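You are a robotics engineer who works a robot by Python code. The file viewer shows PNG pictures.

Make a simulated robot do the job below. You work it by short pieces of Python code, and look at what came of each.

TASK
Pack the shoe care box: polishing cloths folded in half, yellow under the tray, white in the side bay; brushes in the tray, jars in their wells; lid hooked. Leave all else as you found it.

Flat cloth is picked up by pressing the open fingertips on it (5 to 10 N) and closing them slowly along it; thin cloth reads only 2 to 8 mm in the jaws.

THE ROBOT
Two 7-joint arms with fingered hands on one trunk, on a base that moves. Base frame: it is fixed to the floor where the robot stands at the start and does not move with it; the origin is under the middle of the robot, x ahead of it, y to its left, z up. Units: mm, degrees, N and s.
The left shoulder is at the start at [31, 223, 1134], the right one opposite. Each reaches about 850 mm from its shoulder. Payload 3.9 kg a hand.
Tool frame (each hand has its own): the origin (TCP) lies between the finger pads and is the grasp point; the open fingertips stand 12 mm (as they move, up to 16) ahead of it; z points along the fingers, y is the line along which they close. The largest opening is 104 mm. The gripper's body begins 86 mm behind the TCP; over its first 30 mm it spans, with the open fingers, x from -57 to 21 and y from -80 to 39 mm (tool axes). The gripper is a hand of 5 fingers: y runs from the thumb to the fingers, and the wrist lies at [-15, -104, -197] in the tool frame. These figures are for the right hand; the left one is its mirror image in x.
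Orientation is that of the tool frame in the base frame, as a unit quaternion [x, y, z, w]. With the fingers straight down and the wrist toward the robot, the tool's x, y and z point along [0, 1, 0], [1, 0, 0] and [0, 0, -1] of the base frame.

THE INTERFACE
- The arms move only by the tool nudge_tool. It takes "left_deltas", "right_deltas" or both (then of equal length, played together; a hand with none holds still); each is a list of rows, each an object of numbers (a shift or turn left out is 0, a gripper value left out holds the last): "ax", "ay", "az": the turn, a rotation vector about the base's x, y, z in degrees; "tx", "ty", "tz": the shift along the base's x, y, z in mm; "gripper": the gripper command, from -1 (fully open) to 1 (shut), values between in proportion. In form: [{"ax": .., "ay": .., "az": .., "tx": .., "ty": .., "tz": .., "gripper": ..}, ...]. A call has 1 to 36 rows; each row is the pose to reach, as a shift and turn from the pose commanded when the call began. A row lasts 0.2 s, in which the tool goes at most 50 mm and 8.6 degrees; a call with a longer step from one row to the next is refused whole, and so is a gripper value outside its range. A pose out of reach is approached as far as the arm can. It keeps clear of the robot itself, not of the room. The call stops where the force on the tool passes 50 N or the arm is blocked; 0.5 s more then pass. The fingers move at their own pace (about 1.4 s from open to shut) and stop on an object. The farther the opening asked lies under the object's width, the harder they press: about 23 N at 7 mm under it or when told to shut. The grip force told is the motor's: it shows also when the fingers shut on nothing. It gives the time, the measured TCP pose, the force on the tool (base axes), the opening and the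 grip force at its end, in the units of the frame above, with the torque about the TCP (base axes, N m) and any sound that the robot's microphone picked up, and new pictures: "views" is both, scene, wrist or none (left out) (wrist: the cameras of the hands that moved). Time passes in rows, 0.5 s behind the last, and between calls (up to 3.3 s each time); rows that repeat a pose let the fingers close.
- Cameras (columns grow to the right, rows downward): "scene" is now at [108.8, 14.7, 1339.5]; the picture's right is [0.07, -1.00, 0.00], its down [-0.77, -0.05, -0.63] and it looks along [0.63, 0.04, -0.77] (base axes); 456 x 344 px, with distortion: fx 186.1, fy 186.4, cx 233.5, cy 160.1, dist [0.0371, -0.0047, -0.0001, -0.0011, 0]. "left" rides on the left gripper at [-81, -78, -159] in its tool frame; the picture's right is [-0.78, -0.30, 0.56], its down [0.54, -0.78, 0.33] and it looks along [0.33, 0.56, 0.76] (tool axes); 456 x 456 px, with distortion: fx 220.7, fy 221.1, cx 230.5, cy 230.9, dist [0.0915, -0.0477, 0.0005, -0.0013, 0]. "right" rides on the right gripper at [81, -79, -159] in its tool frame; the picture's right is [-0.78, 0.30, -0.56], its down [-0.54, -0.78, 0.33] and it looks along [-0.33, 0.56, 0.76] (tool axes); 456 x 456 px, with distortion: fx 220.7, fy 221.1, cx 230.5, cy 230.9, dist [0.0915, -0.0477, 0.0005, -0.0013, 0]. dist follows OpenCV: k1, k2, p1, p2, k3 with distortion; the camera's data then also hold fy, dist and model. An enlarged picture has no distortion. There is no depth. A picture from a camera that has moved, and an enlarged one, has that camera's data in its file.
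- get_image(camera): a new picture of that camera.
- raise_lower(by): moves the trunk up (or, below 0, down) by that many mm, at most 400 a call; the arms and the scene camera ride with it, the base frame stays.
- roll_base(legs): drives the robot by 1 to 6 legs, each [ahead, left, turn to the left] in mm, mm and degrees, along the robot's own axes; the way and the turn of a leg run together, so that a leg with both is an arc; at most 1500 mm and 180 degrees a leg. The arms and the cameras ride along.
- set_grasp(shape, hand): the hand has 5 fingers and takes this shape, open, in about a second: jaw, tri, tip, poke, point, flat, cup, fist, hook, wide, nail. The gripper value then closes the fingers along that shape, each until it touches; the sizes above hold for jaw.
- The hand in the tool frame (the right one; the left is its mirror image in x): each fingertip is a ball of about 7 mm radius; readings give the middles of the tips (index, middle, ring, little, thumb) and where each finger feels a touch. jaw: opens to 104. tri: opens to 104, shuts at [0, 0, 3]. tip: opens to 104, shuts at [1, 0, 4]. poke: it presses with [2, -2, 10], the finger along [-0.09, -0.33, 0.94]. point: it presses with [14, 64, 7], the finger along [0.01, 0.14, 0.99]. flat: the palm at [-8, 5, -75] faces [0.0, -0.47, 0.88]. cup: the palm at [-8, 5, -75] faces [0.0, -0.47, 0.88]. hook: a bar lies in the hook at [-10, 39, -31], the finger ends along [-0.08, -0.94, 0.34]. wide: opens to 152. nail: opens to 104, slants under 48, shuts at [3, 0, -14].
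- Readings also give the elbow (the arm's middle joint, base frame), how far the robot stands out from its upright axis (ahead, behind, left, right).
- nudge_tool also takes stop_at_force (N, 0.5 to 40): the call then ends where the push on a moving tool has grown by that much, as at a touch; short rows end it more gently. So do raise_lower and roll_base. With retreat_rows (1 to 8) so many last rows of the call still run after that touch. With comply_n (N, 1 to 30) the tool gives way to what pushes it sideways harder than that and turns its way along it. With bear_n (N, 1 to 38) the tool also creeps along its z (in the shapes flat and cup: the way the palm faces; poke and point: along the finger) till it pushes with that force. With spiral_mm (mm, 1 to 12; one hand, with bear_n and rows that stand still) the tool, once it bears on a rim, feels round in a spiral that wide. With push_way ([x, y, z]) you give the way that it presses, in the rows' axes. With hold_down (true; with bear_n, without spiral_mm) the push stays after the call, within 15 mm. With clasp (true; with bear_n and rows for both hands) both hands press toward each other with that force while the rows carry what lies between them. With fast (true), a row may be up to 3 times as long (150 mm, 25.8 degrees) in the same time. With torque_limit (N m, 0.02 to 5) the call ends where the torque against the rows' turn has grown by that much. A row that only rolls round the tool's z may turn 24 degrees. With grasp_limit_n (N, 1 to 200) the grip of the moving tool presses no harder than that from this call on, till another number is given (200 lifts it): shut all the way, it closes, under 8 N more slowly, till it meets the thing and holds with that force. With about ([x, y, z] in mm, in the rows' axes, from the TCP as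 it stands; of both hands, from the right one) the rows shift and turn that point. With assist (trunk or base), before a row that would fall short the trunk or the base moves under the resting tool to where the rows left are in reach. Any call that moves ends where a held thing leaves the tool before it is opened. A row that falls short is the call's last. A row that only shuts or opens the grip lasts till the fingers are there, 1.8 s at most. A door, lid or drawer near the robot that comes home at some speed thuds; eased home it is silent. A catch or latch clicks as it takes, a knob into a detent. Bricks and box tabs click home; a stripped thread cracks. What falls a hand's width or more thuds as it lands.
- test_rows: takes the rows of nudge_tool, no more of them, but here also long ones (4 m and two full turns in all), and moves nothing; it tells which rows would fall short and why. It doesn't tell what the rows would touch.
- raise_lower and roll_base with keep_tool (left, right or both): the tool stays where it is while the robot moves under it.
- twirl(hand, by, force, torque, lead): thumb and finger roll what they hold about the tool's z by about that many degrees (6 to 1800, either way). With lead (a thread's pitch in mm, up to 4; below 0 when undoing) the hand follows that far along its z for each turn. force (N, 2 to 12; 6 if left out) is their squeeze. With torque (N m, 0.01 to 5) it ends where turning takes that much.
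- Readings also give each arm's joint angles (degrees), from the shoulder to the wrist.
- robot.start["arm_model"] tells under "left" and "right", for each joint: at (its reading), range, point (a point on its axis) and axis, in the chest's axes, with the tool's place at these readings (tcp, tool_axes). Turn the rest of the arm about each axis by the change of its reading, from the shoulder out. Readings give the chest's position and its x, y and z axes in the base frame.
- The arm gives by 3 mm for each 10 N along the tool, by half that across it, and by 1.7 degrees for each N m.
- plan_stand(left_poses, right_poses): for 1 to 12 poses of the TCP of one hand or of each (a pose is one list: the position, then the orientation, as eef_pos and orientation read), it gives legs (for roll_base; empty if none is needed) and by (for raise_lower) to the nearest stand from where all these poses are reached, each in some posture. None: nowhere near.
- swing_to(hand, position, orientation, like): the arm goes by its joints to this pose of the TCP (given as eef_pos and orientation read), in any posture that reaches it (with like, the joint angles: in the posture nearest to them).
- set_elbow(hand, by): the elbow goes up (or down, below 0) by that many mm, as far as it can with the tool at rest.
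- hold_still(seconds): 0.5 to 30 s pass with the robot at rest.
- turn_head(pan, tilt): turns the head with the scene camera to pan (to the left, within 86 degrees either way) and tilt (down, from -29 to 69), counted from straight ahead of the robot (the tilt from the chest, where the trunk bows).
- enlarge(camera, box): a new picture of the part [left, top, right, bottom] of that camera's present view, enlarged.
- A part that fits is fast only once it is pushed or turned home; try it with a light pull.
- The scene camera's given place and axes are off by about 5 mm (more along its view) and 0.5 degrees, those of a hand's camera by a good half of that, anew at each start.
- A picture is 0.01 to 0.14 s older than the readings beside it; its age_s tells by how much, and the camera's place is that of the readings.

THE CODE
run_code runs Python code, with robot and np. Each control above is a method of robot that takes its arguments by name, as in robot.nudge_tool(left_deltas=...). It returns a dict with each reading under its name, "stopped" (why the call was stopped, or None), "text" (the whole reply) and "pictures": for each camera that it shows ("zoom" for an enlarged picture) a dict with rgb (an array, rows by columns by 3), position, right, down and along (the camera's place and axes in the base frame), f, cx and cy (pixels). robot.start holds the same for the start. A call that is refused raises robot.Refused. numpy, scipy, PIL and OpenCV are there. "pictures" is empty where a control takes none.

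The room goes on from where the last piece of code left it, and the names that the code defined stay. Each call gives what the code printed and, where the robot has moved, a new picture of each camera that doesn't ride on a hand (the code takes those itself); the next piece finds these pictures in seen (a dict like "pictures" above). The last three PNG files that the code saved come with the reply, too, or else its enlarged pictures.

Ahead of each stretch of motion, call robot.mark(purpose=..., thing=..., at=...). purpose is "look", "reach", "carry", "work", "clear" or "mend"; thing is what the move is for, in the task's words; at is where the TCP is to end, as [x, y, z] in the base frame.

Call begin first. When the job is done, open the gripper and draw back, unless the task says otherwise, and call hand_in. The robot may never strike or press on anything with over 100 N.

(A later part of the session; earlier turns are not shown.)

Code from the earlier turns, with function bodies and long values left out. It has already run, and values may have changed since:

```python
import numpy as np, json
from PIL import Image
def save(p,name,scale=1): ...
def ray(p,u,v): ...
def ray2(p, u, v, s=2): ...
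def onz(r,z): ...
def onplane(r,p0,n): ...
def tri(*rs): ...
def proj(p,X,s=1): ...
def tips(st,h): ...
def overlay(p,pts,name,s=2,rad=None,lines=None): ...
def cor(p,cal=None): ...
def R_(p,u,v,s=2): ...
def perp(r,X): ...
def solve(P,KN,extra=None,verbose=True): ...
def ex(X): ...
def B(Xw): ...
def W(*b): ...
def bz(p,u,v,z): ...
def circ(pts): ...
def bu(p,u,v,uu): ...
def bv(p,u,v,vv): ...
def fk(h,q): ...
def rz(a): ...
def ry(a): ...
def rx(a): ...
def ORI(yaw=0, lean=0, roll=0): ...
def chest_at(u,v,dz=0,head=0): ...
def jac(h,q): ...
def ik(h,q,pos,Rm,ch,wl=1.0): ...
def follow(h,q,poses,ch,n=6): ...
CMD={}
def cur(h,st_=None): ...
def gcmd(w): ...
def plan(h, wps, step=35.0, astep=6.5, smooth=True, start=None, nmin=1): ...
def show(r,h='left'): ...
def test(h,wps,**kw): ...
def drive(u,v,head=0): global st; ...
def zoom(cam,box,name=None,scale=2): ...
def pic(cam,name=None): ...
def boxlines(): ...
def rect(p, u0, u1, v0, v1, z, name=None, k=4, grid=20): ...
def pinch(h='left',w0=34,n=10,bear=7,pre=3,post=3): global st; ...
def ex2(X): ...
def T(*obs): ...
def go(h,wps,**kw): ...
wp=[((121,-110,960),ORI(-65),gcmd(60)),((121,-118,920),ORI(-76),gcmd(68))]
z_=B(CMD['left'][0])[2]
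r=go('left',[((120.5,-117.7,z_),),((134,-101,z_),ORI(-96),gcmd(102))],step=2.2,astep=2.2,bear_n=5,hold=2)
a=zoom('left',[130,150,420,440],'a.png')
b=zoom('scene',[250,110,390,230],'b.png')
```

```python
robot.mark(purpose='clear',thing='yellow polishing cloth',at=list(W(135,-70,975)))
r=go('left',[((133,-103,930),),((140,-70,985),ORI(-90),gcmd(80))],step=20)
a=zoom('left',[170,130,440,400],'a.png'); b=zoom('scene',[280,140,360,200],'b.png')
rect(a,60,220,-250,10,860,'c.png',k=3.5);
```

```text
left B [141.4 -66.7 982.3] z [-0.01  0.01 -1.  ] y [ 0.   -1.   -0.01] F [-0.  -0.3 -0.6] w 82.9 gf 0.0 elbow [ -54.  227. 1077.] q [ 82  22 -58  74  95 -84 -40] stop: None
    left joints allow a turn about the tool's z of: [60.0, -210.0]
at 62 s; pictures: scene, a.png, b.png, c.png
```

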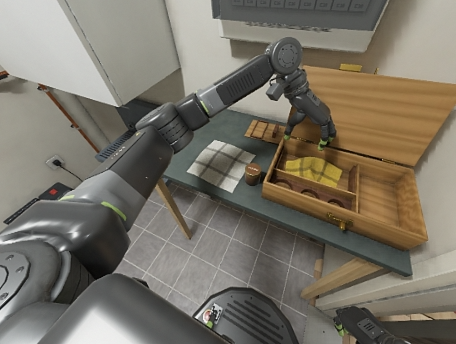

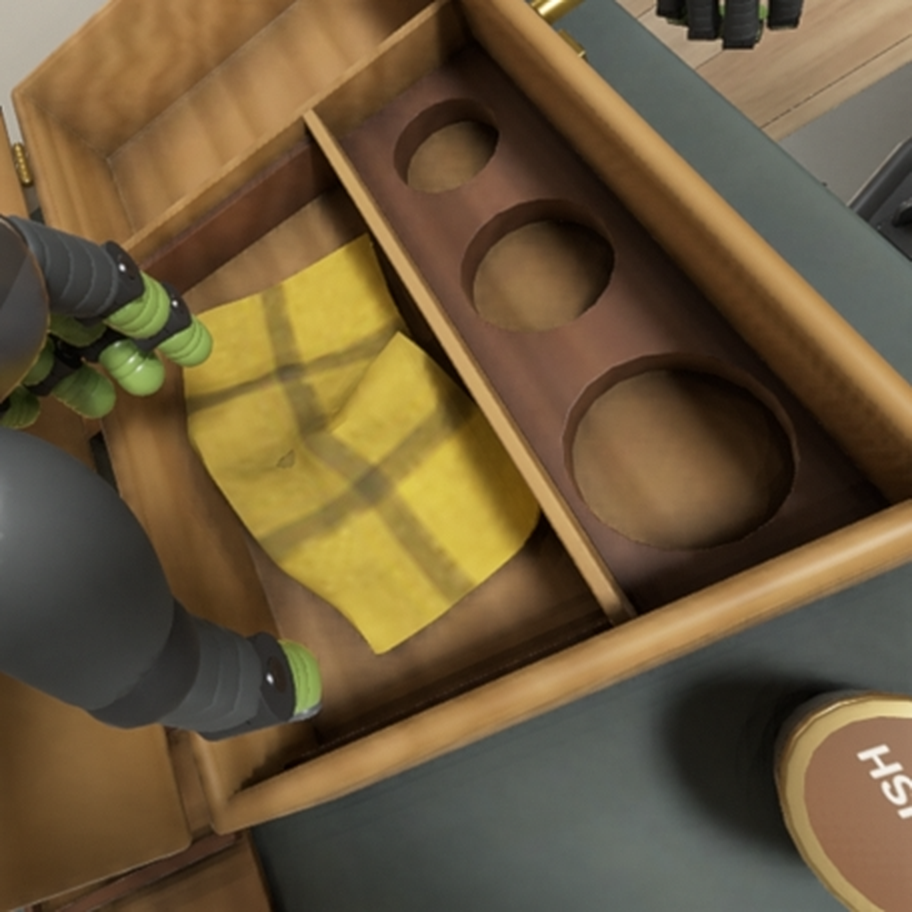

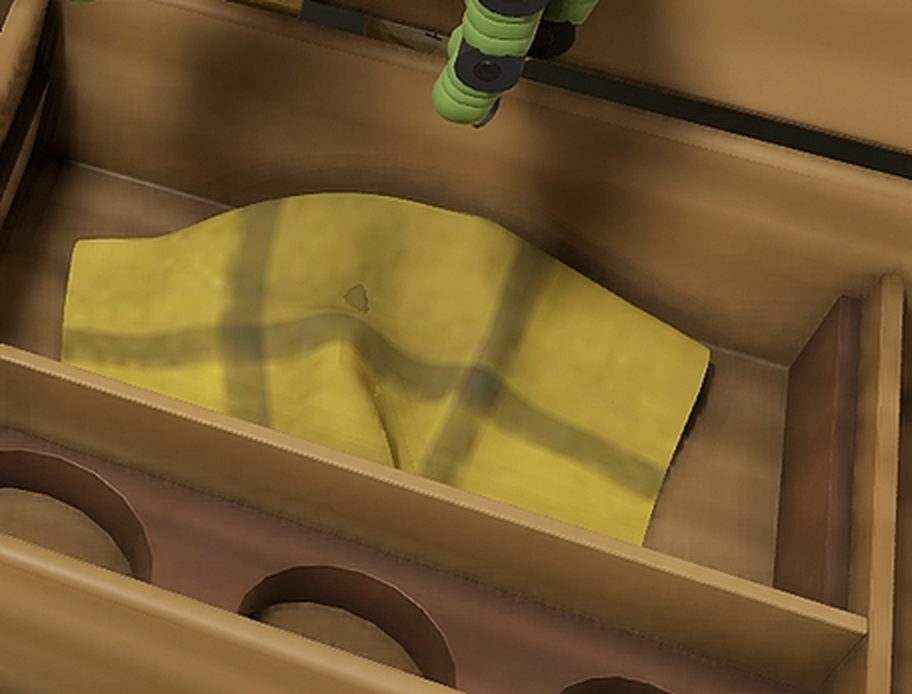

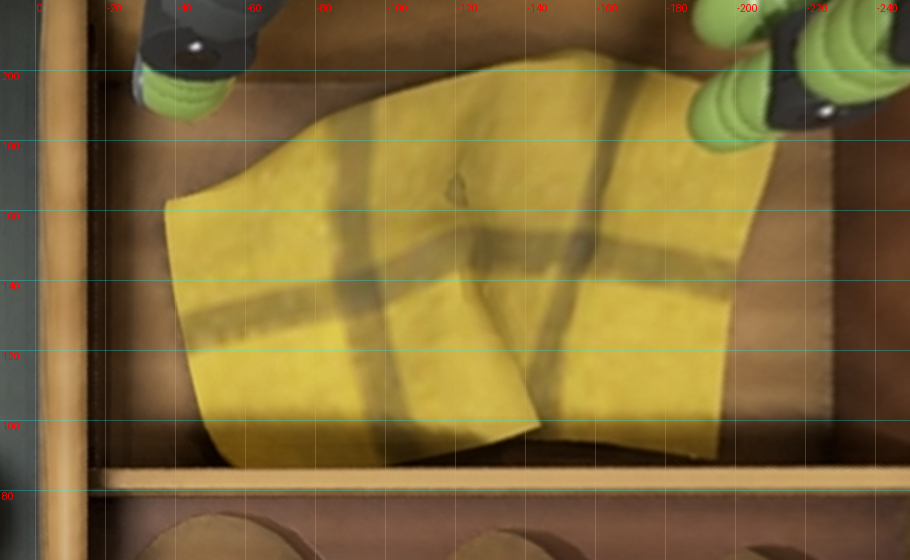

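```python
print('spot',T((a,287,460),(b,357,298)),'ridge stripe L',T((a,272,545),(b,265,203)),'ridge stripe R',T((a,190,402),(b,535,246)),'L end',T((a,380,654),(b,76,241)),'cross L',T((a,370,485),(b,240,342)),'cross R',T((a,288,375),(b,481,388)),'apex',T((a,322,432),(b,345,340)))
def bright(p,name,g=0.7):
    im=(255*(np.asarray(p['rgb'])/255.)**g).astype(np.uint8)
    Image.fromarray(im).resize((im.shape[1]*2,im.shape[0]*2),Image.LANCZOS).save(name)
a2=zoom('left',[265,255,345,335]); bright(a2,'a.png')
a3=zoom('left',[250,190,330,270]); bright(a3,'b.png')
```

```text
spot (array([ 159.2, -113. ,  874.9]), array([0.7, 0.7])) ridge stripe L (array([173.9, -82. , 885.9]), array([0.4, 0.4])) ridge stripe R (array([ 184.4, -152.6,  888.5]), array([0.6, 0.6])) L end (array([159.6, -35.8, 863.4]), array([0.6, 0.6])) cross L (array([133.1, -87.4, 872.7]), array([1.5, 1.5])) cross R (array([ 146.3, -149.8,  868.1]), array([0.5, 0.5])) apex (array([ 139.2, -112.8,  879.3]), array([1.5, 1.5]))
at 62 s; pictures: a.png, b.png
```

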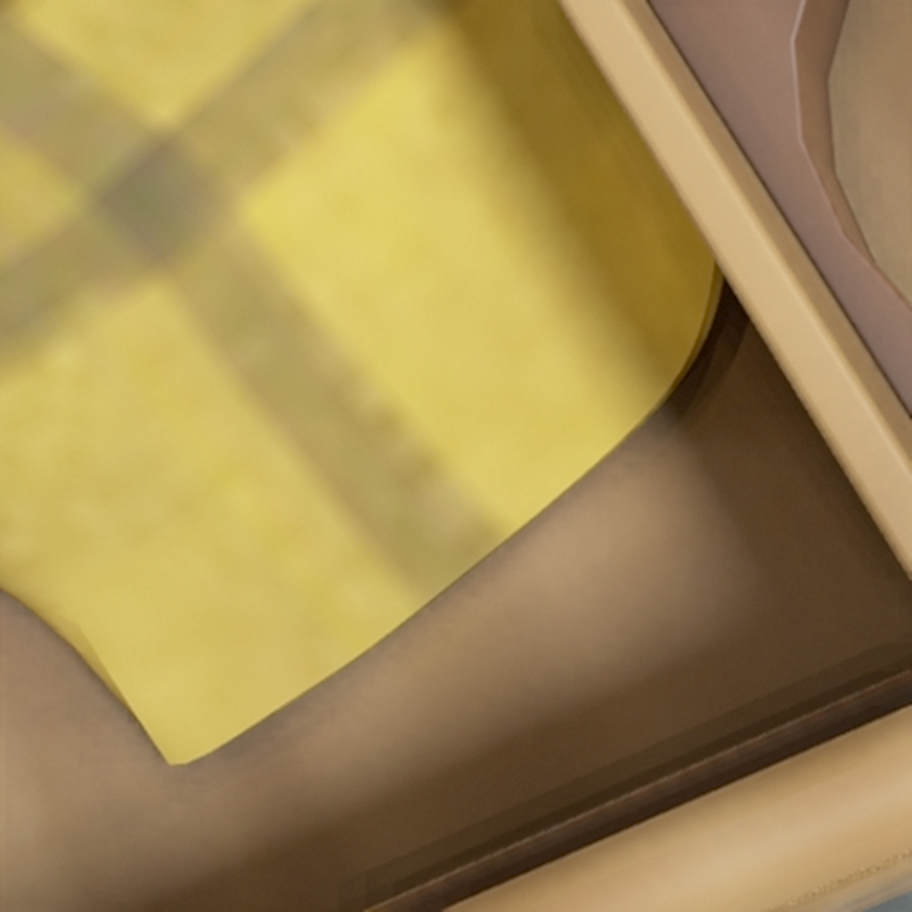

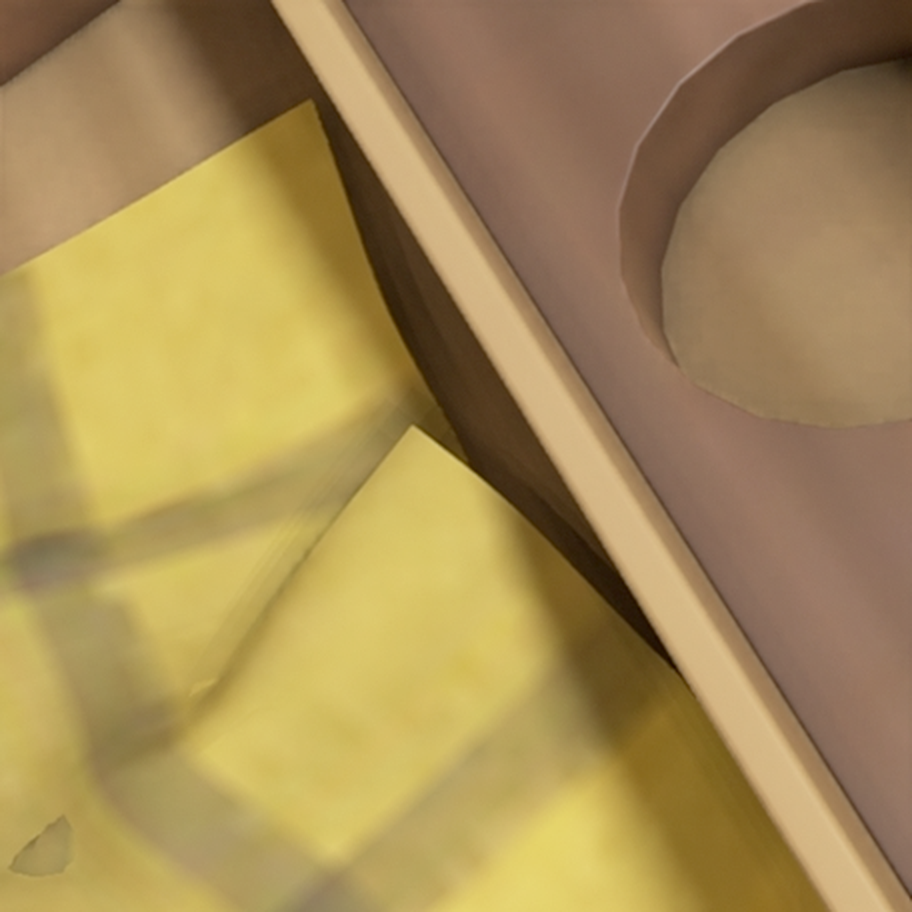

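```python
robot.mark(purpose='reach',thing='white polishing cloth',at=list(W(127,162,862)))
wp=[((138,40,985),ORI(-50),gcmd(60)),((128,145,930),ORI(-10),gcmd(50)),((127.5,162,876),ORI(-4,1),gcmd(50))]
r=go('left',wp,step=28)
print([B(t_).round() for t_ in tips(r,'left')])
a=zoom('left',[130,150,420,440],'a.png'); b=zoom('scene',[170,115,290,205],'b.png')
overlay(cor(a),[W(B(t_)[0],B(t_)[1],851) for t_ in tips(r,'left')],'a.png')
```

```text
left B [128.  159.3 876.6] z [ 0.02  0.   -1.  ] y [ 1.   -0.07  0.02] F [-0.  -0.3  0. ] w 50.1 gf 0.0 elbow [-197.  394. 1044.] q [ 62  59 -61 111  48 -69  47] stop: None
    left joints allow a turn about the tool's z of: [200.0, -140.0]
[array([160., 151., 873.]), array([161., 168., 873.]), array([163., 184., 876.]), array([166., 199., 889.]), array([ 95., 162., 873.])]
at 67 s; pictures: scene, b.png, a.png
```

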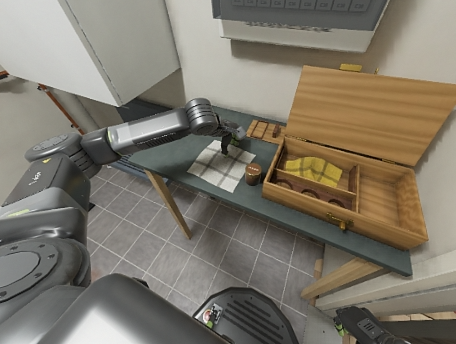

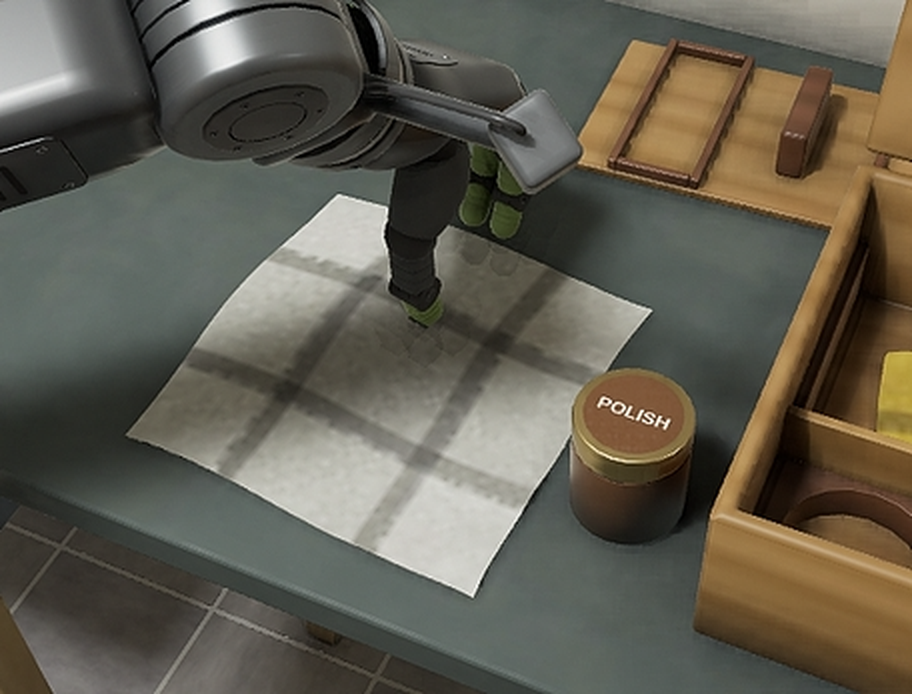

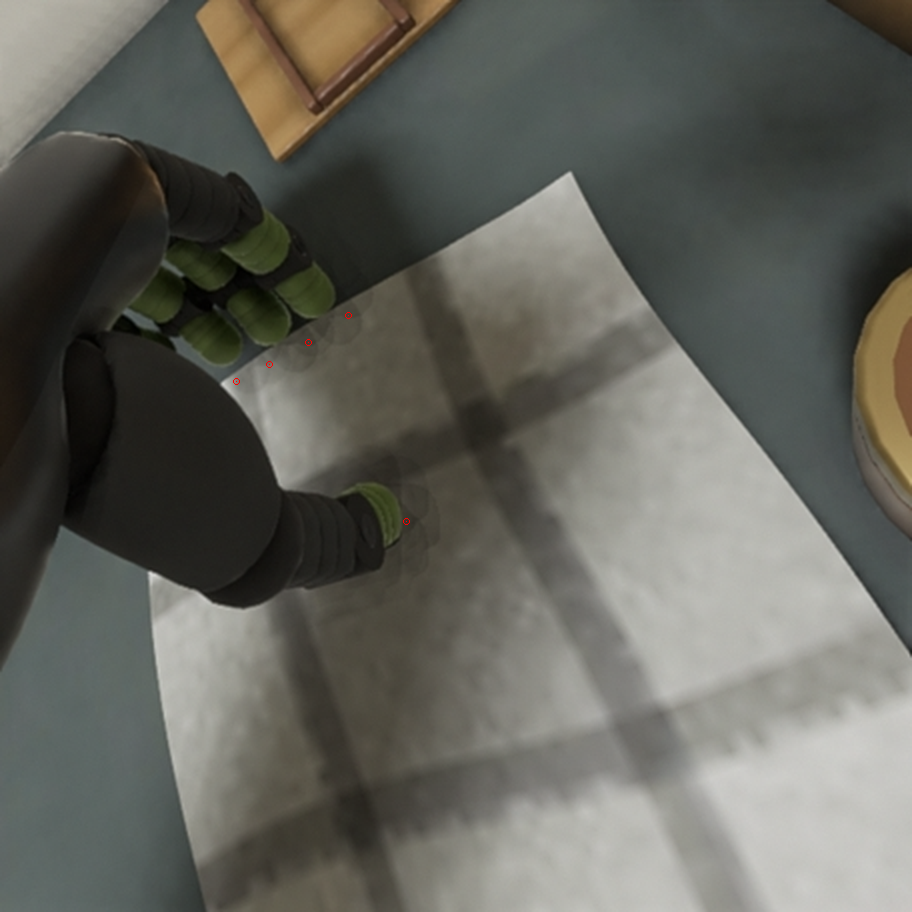

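```python
robot.mark(purpose='work',thing='fold the white polishing cloth in half',at=list(W(18,170,868)))
r=go('left',[((127.5,160.5,860.5),)],step=5,stop_at_force=4)
r=pinch(w0=50,n=11,bear=8,pre=3,post=3)
a=zoom('left',[130,150,420,440],'a.png'); b=zoom('scene',[170,115,290,205],'b.png')
```

```text
left B [126.3 161.6 863. ] z [ 0.01  0.   -1.  ] y [ 1.   -0.07  0.01] F [-0.6  0.1  0.9] w 50.1 gf 0.0 elbow [-200.  393. 1043.] q [ 62  59 -63 110  47 -67  48] stop: stopped in row 4 (left hand): the force on the tool changed by as much as was asked; the commanded pose now lies on the row's line, as far along as the tool got
    left joints allow a turn about the tool's z of: [200.0, -130.0]
    stopped in row 4 (left hand): the force on the tool changed by as much as was asked; the commanded pose now lies on the row's line, as far along as the tool got
left B [128.8 164.3 861.2] z [ 0.03  0.   -1.  ] y [ 1.   -0.07  0.03] F [2.4 4.1 9.2] w 4.1 gf 23.3 elbow [-199.  396. 1043.] q [ 61  59 -63 110  46 -66  48] stop: None
    left_mean force: [1.36, 0.68, 7.61]
    right_mean force: [0.02, 0.01, -0.04]
    left joints allow a turn about the tool's z of: [190.0, -130.0]
[[-7.5, 7.4, 3.0], [10.4, 5.2, 1.7], [27.4, 5.3, -0.4], [42.9, 6.9, -11.5], [0.9, 4.0, -1.4]]
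at 74 s; pictures: scene, a.png, b.png
```

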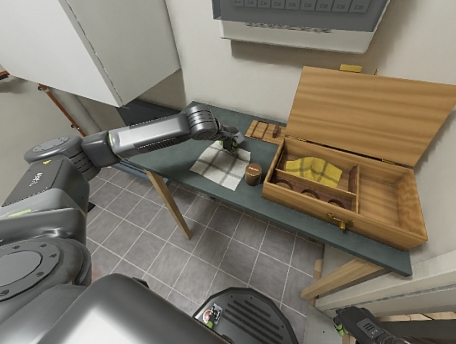

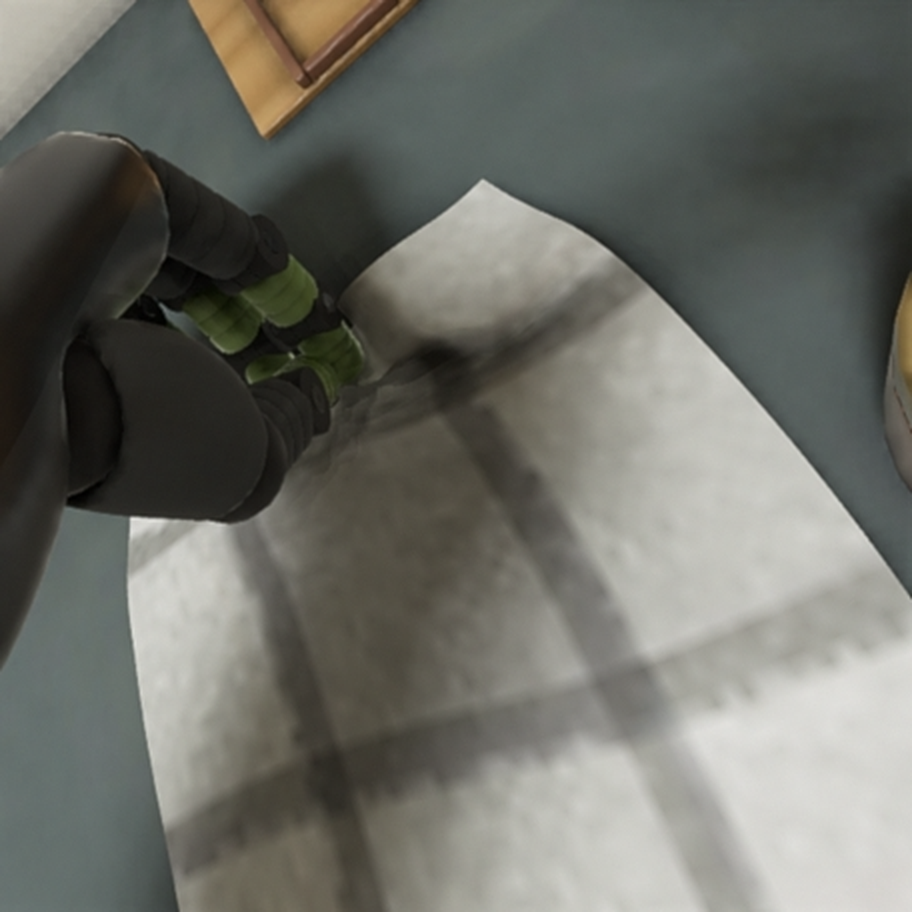

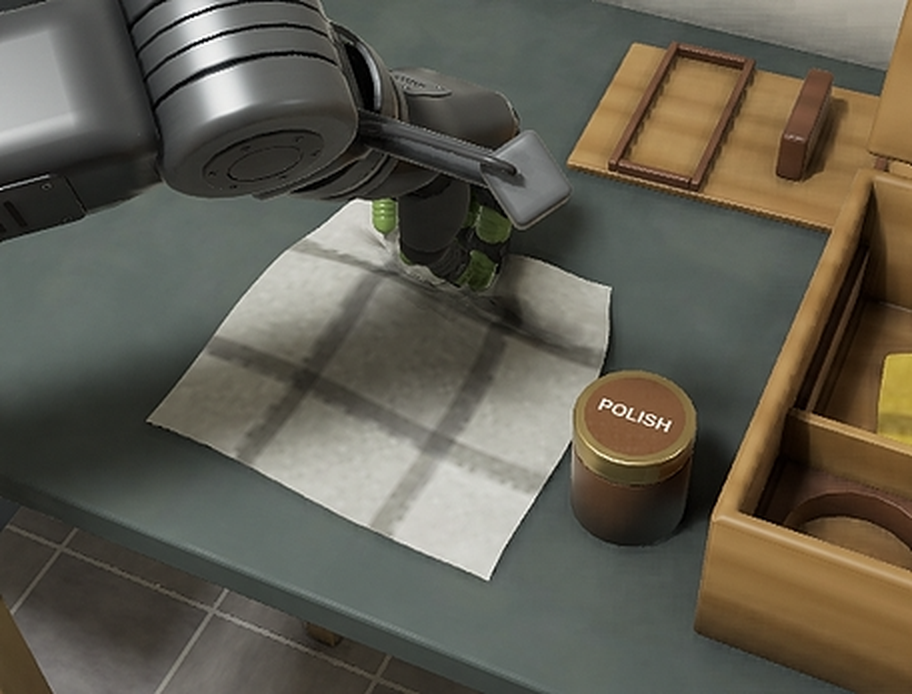

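```python
r=go('left',[((127,164,880),ORI(-4,2),1.0),((116,165,910),ORI(-4,4),1.0)],step=7)
print(r['left_fingertips'])
a=zoom('left',[130,150,420,440],'a.png'); b=zoom('scene',[170,115,290,205],'b.png')
```

```text
left B [123.8 160.2 877.3] z [ 0.02 -0.   -1.  ] y [ 1.   -0.07  0.02] F [-0.6  1.3  0. ] w 0.0 gf 1.6 elbow [-201.  395. 1050.] q [ 62  60 -62 112  48 -68  48] stop: stopped in row 5 (left hand): the held thing left the tool; the commanded pose is now the measured one
    left joints allow a turn about the tool's z of: [200.0, -130.0]
    stopped in row 5 (left hand): the held thing left the tool; the commanded pose is now the measured one
[[-6.6, 9.2, 5.7], [11.0, 4.1, 3.6], [28.0, -0.3, 0.1], [42.2, 2.0, -12.8], [1.0, 2.4, 1.6]]
at 76 s; pictures: scene, a.png, b.png
```

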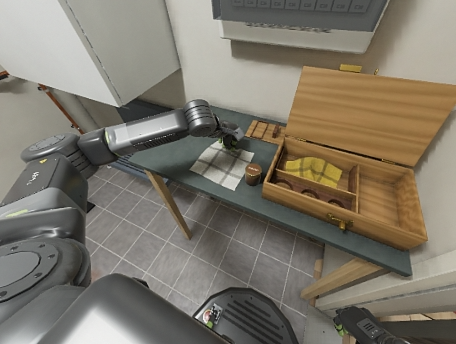

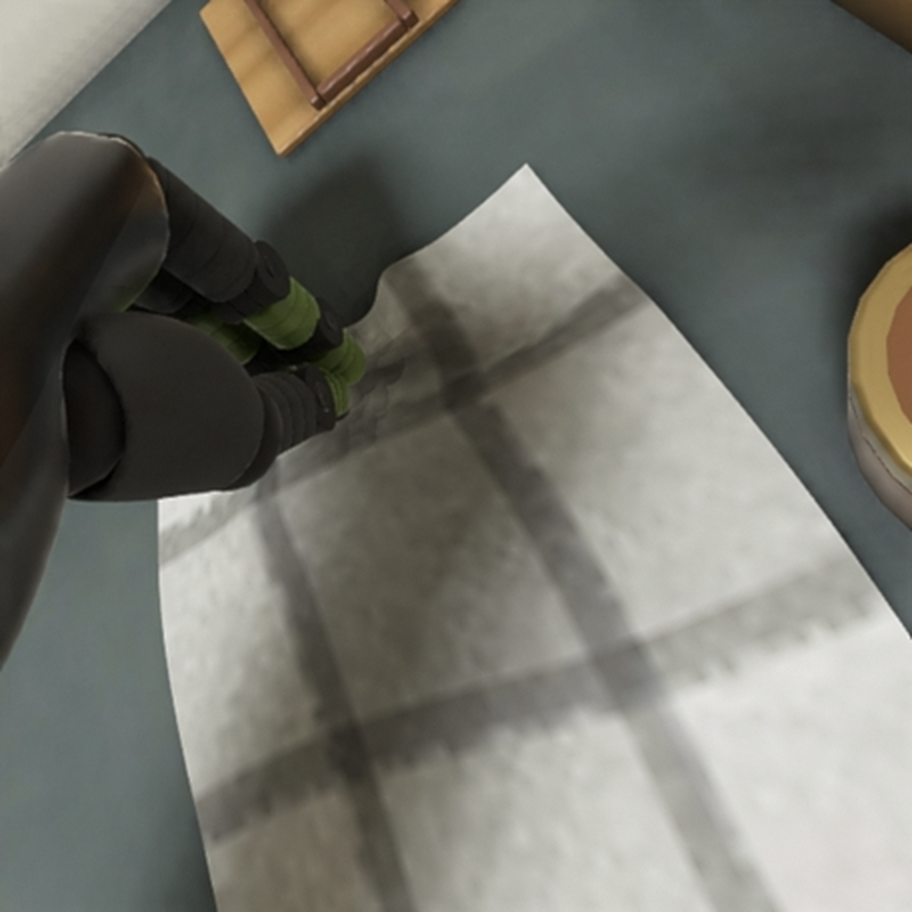

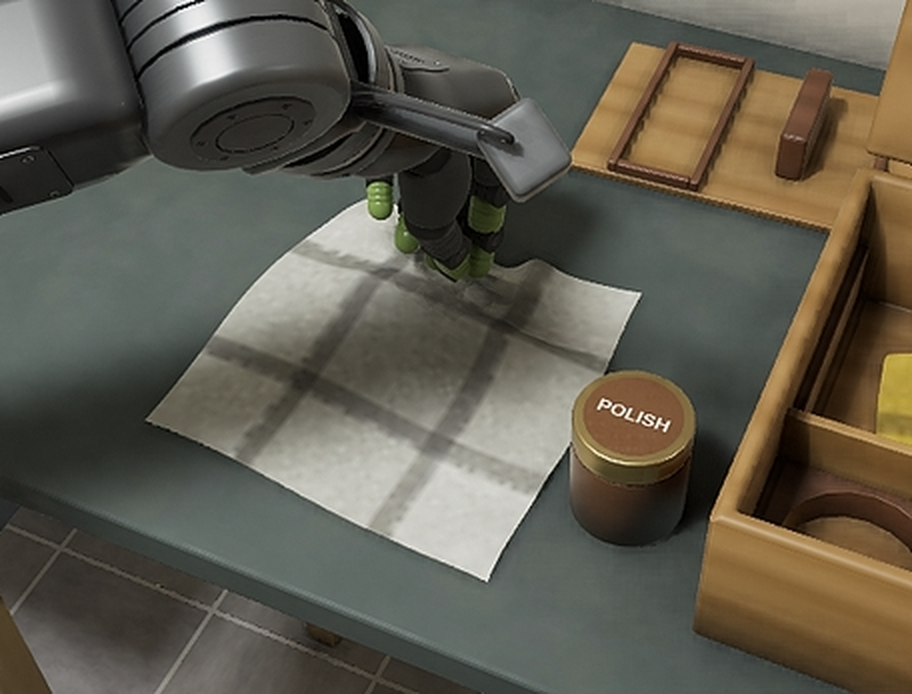

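```python
robot.mark(purpose='mend',thing='white polishing cloth',at=list(W(84,165,862)))
r=go('left',[((115,161,886),ORI(-4,0),gcmd(30)),((84,164,884),ORI(-4,0),gcmd(78))],step=8,hold=1)
print([B(t_).round() for t_ in tips(r,'left')])
a=zoom('left',[130,150,440,456],'a.png'); b=zoom('scene',[170,115,290,205],'b.png')
rect(b,-40,190,50,280,851,'b.png'); rect(a,-40,190,50,280,851,'c.png');
```

```text
left B [ 85.8 165.9 885.1] z [ 0. -0. -1.] y [ 1.   -0.07  0.  ] F [ 0.4 -0.1  0.2] w 79.0 gf 0.0 elbow [-224.  412. 1056.] q [ 61  65 -61 120  50 -70  51] stop: None
    left joints allow a turn about the tool's z of: [210.0, -120.0]
[array([130., 158., 881.]), array([132., 174., 882.]), array([134., 191., 884.]), array([132., 205., 898.]), array([ 40., 169., 882.])]
at 78 s; pictures: scene, a.png, b.png, c.png
```

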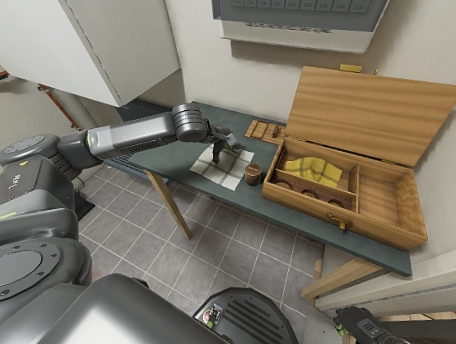

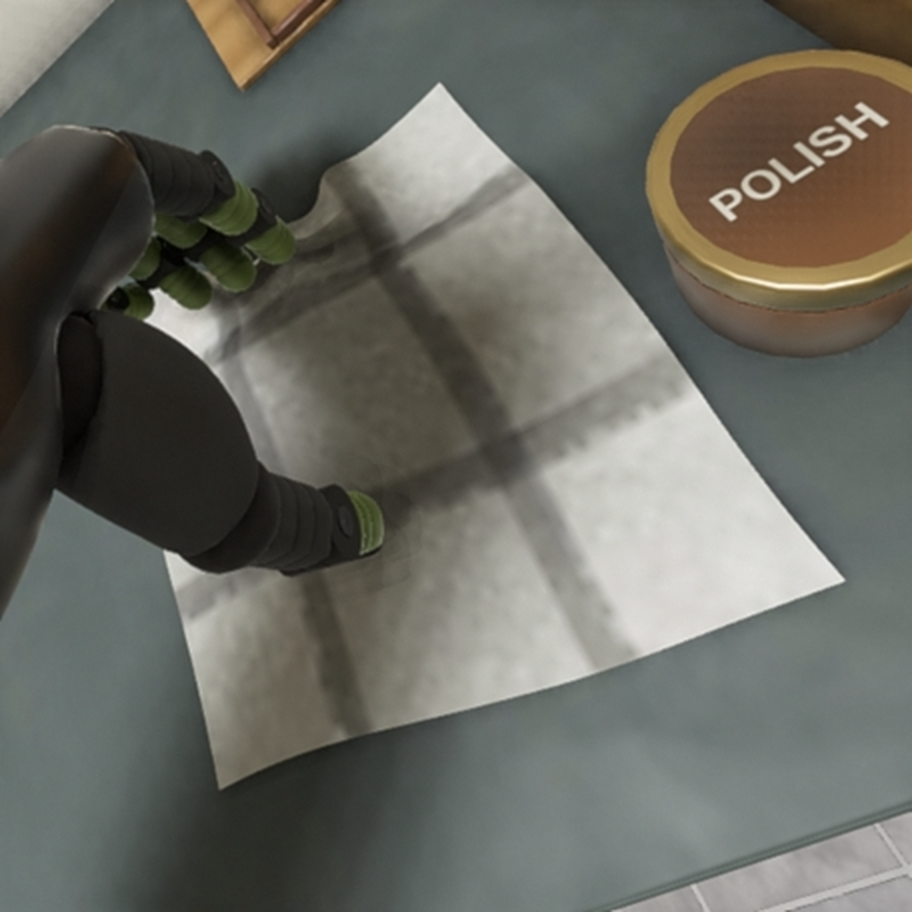

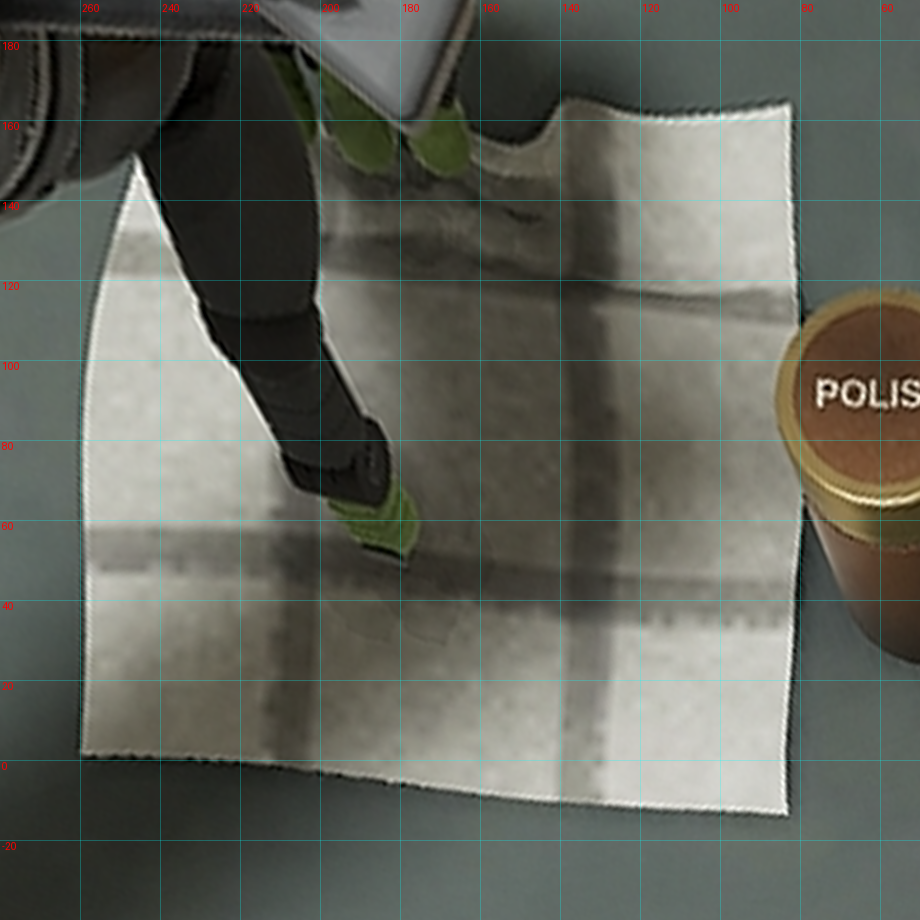

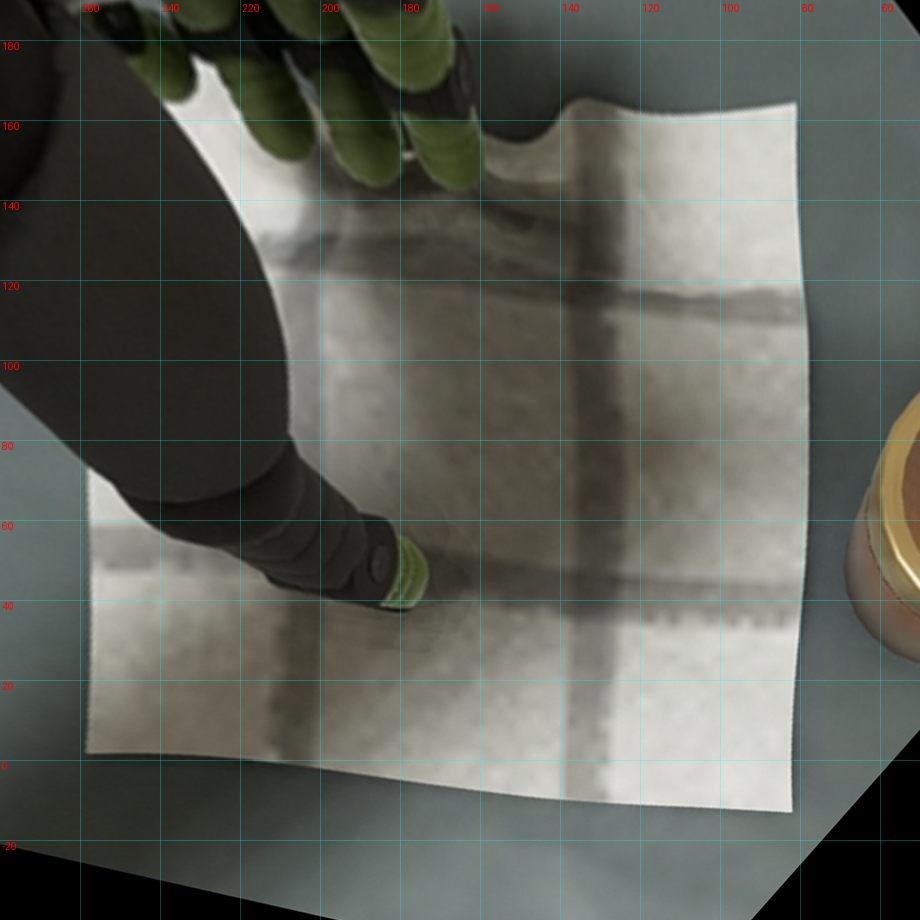

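```python
robot.mark(purpose='work',thing='fold the white polishing cloth in half',at=list(W(82,167,900)))
r=go('left',[((81,167,868),ORI(-5)),((81,167,860),)],step=4,stop_at_force=4)
r=pinch(w0=78,n=16,bear=8,pre=3,post=3)
a=zoom('left',[130,150,440,456],'a.png')
r=go('left',[((82,167,905),ORI(-5),1.0)],step=8)
print(r['left_fingertips'])
a2=zoom('left',[130,150,440,456],'c.png'); b=zoom('scene',[170,115,290,205],'b.png')
```

```text
left B [ 80.1 166.4 862.3] z [ 0.01 -0.   -1.  ] y [ 1.   -0.08  0.01] F [-0.2  0.6  1.7] w 79.6 gf 0.0 elbow [-227.  411. 1052.] q [ 58  65 -62 120  47 -67  51] stop: stopped in row 7 (left hand): the force on the tool changed by as much as was asked; the commanded pose now lies on the row's line, as far along as the tool got
    left joints allow a turn about the tool's z of: [210.0, -120.0]
    stopped in row 7 (left hand): the force on the tool changed by as much as was asked; the commanded pose now lies on the row's line, as far along as the tool got
left B [ 81.7 165.9 862.3] z [ 0.01 -0.   -1.  ] y [ 1.   -0.09  0.01] F [0.9 1.6 8.3] w 9.2 gf 23.0 elbow [-231.  410. 1051.] q [ 57  65 -62 119  46 -67  51] stop: None
    left_mean force: [1.16, 0.34, 7.43]
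    right_mean force: [-0.01, 0.01, -0.04]
    left joints allow a turn about the tool's z of: [210.0, -120.0]
[[-6.0, 11.8, 3.2], [11.0, 9.7, 2.9], [27.0, 8.3, -0.4], [43.2, 10.5, -12.3], [-2.4, -1.8, 0.1]]
left B [ 81.3 166.  898.3] z [-0.01  0.01 -1.  ] y [ 1.   -0.09 -0.01] F [-0.5 -0.1 -0.4] w 6.6 gf 22.5 elbow [-223.  413. 1061.] q [ 62  65 -59 120  52 -72  48] stop: None
    left joints allow a turn about the tool's z of: [210.0, -120.0]
[[-6.2, 11.9, 3.4], [12.3, 9.0, 3.7], [27.5, 6.0, -0.3], [42.9, 7.9, -12.0], [-1.5, -1.0, -0.5]]
at 91 s; pictures: scene, a.png, c.png, b.png
```

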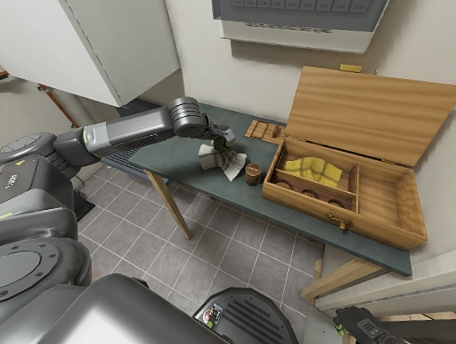

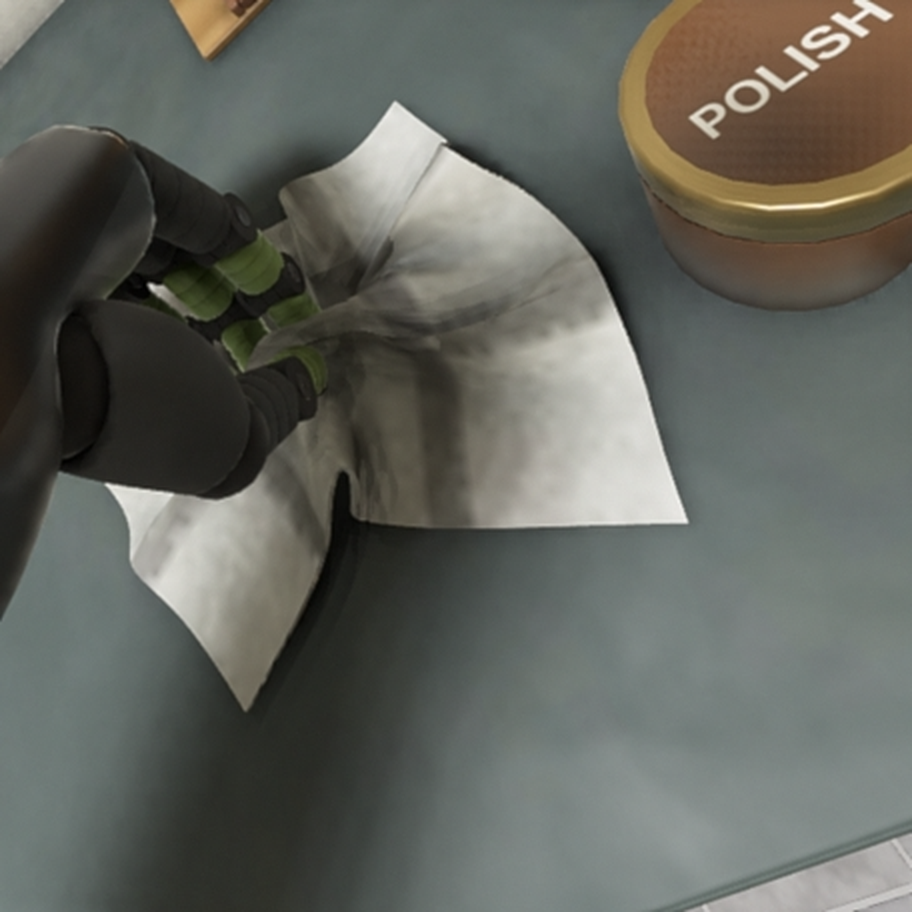

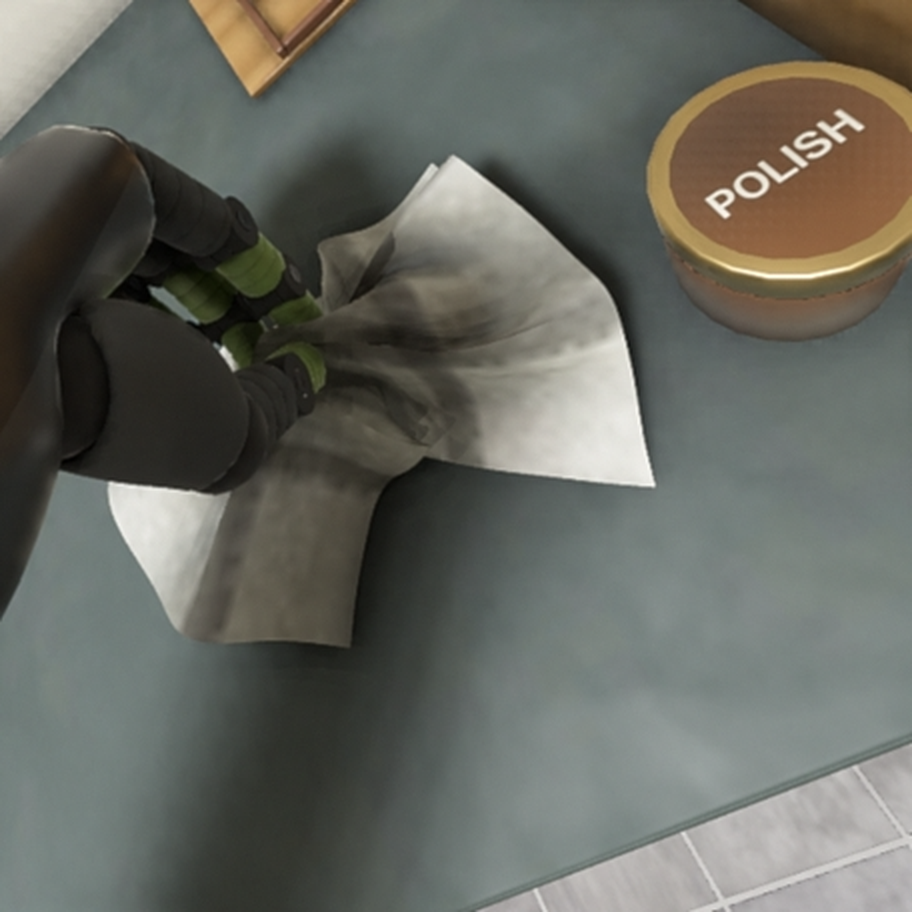

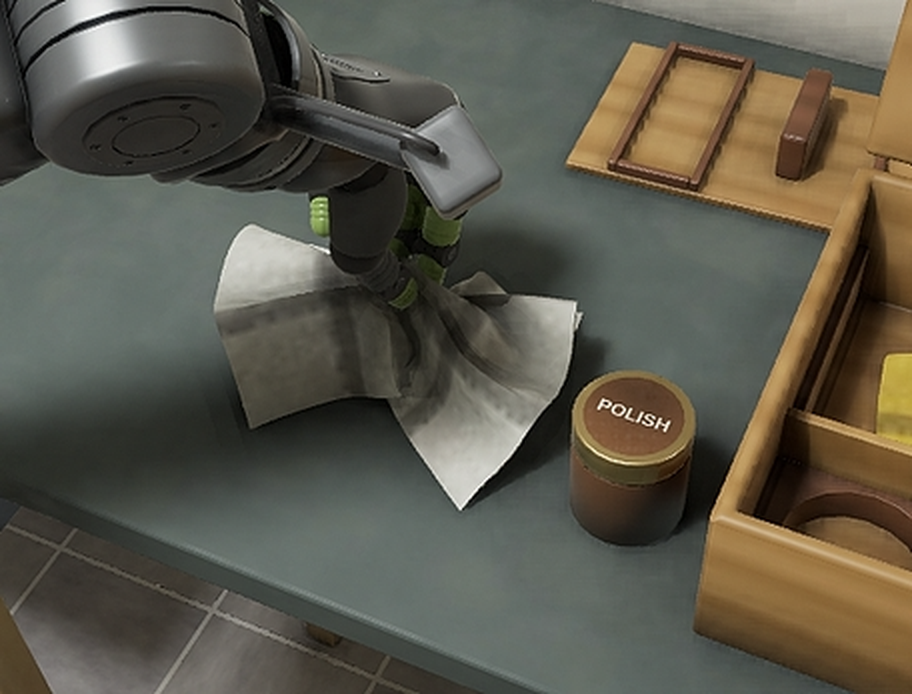

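```python
a=zoom('left',[190,190,370,370],'a.png'); b=zoom('scene',[195,138,255,185],'b.png')
```

```text
at 91 s; pictures: a.png, b.png
```

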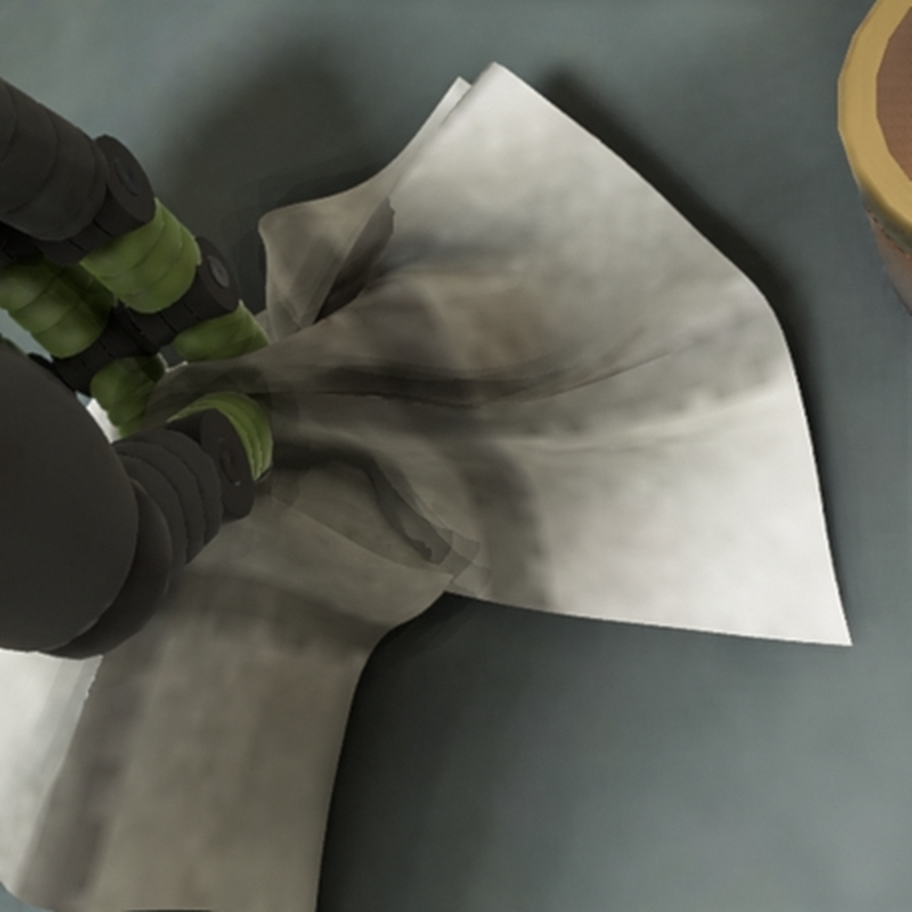

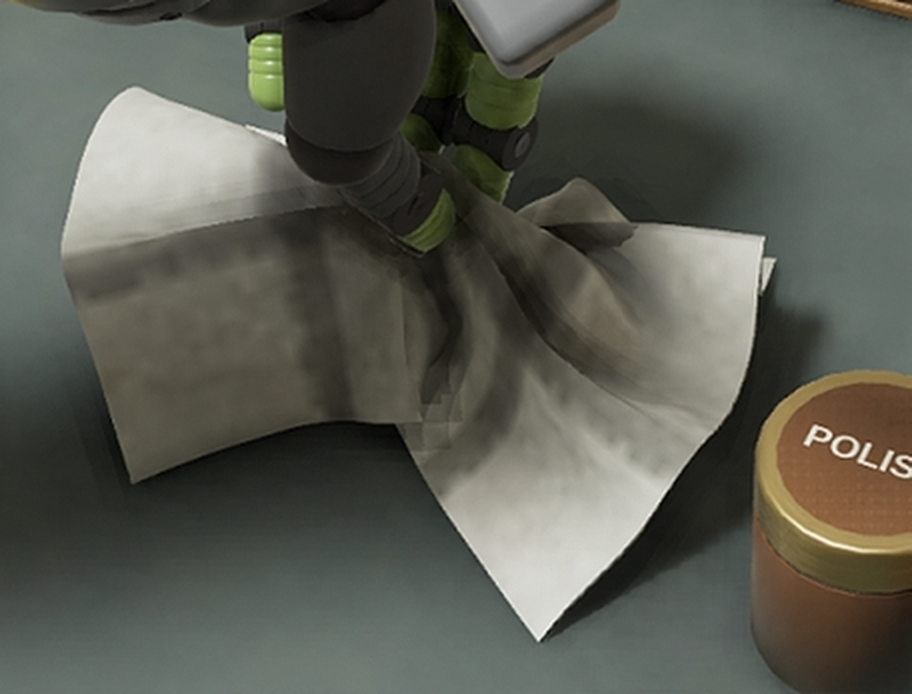

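```python
robot.mark(purpose='mend',thing='spread the white polishing cloth flat again',at=list(W(81,166,862)))
r=go('left',[((81,166,872),ORI(-5)),((81,166,860),)],step=6,stop_at_force=3)
gs=[1.0]*2+list(np.linspace(1,gcmd(86),17)[1:])+[gcmd(86)]*2
r=robot.nudge_tool(left_deltas=[dict(gripper=float(g)) for g in gs],bear_n=7); st=r; CMD['left']=cur('left')+(gcmd(86),); show(r)
a=zoom('left',[130,150,440,456],'a.png'); b=zoom('scene',[170,115,290,205],'b.png')
```

```text
left B [ 80.4 166.4 864.5] z [ 0. -0. -1.] y [ 1.   -0.08  0.  ] F [ 0.1 -0.2  1.8] w 6.1 gf 23.3 elbow [-229.  409. 1048.] q [ 57  65 -60 120  47 -68  51] stop: stopped in row 7 (left hand): the force on the tool changed by as much as was asked; the commanded pose now lies on the row's line, as far along as the tool got
    left joints allow a turn about the tool's z of: [210.0, -120.0]
    stopped in row 7 (left hand): the force on the tool changed by as much as was asked; the commanded pose now lies on the row's line, as far along as the tool got
left B [ 77.9 167.5 861.9] z [ 0.01 -0.   -1.  ] y [ 1.   -0.08  0.01] F [-4.9  0.9  8.2] w 87.3 gf 0.1 elbow [-233.  412. 1047.] q [ 56  65 -60 120  46 -67  51] stop: None
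    left_mean force: [-0.27, 0.18, 5.43]
    right_mean force: [0.02, 0.12, -0.15]
    left joints allow a turn about the tool's z of: [210.0, -120.0]
at 100 s; pictures: scene, a.png, b.png
```

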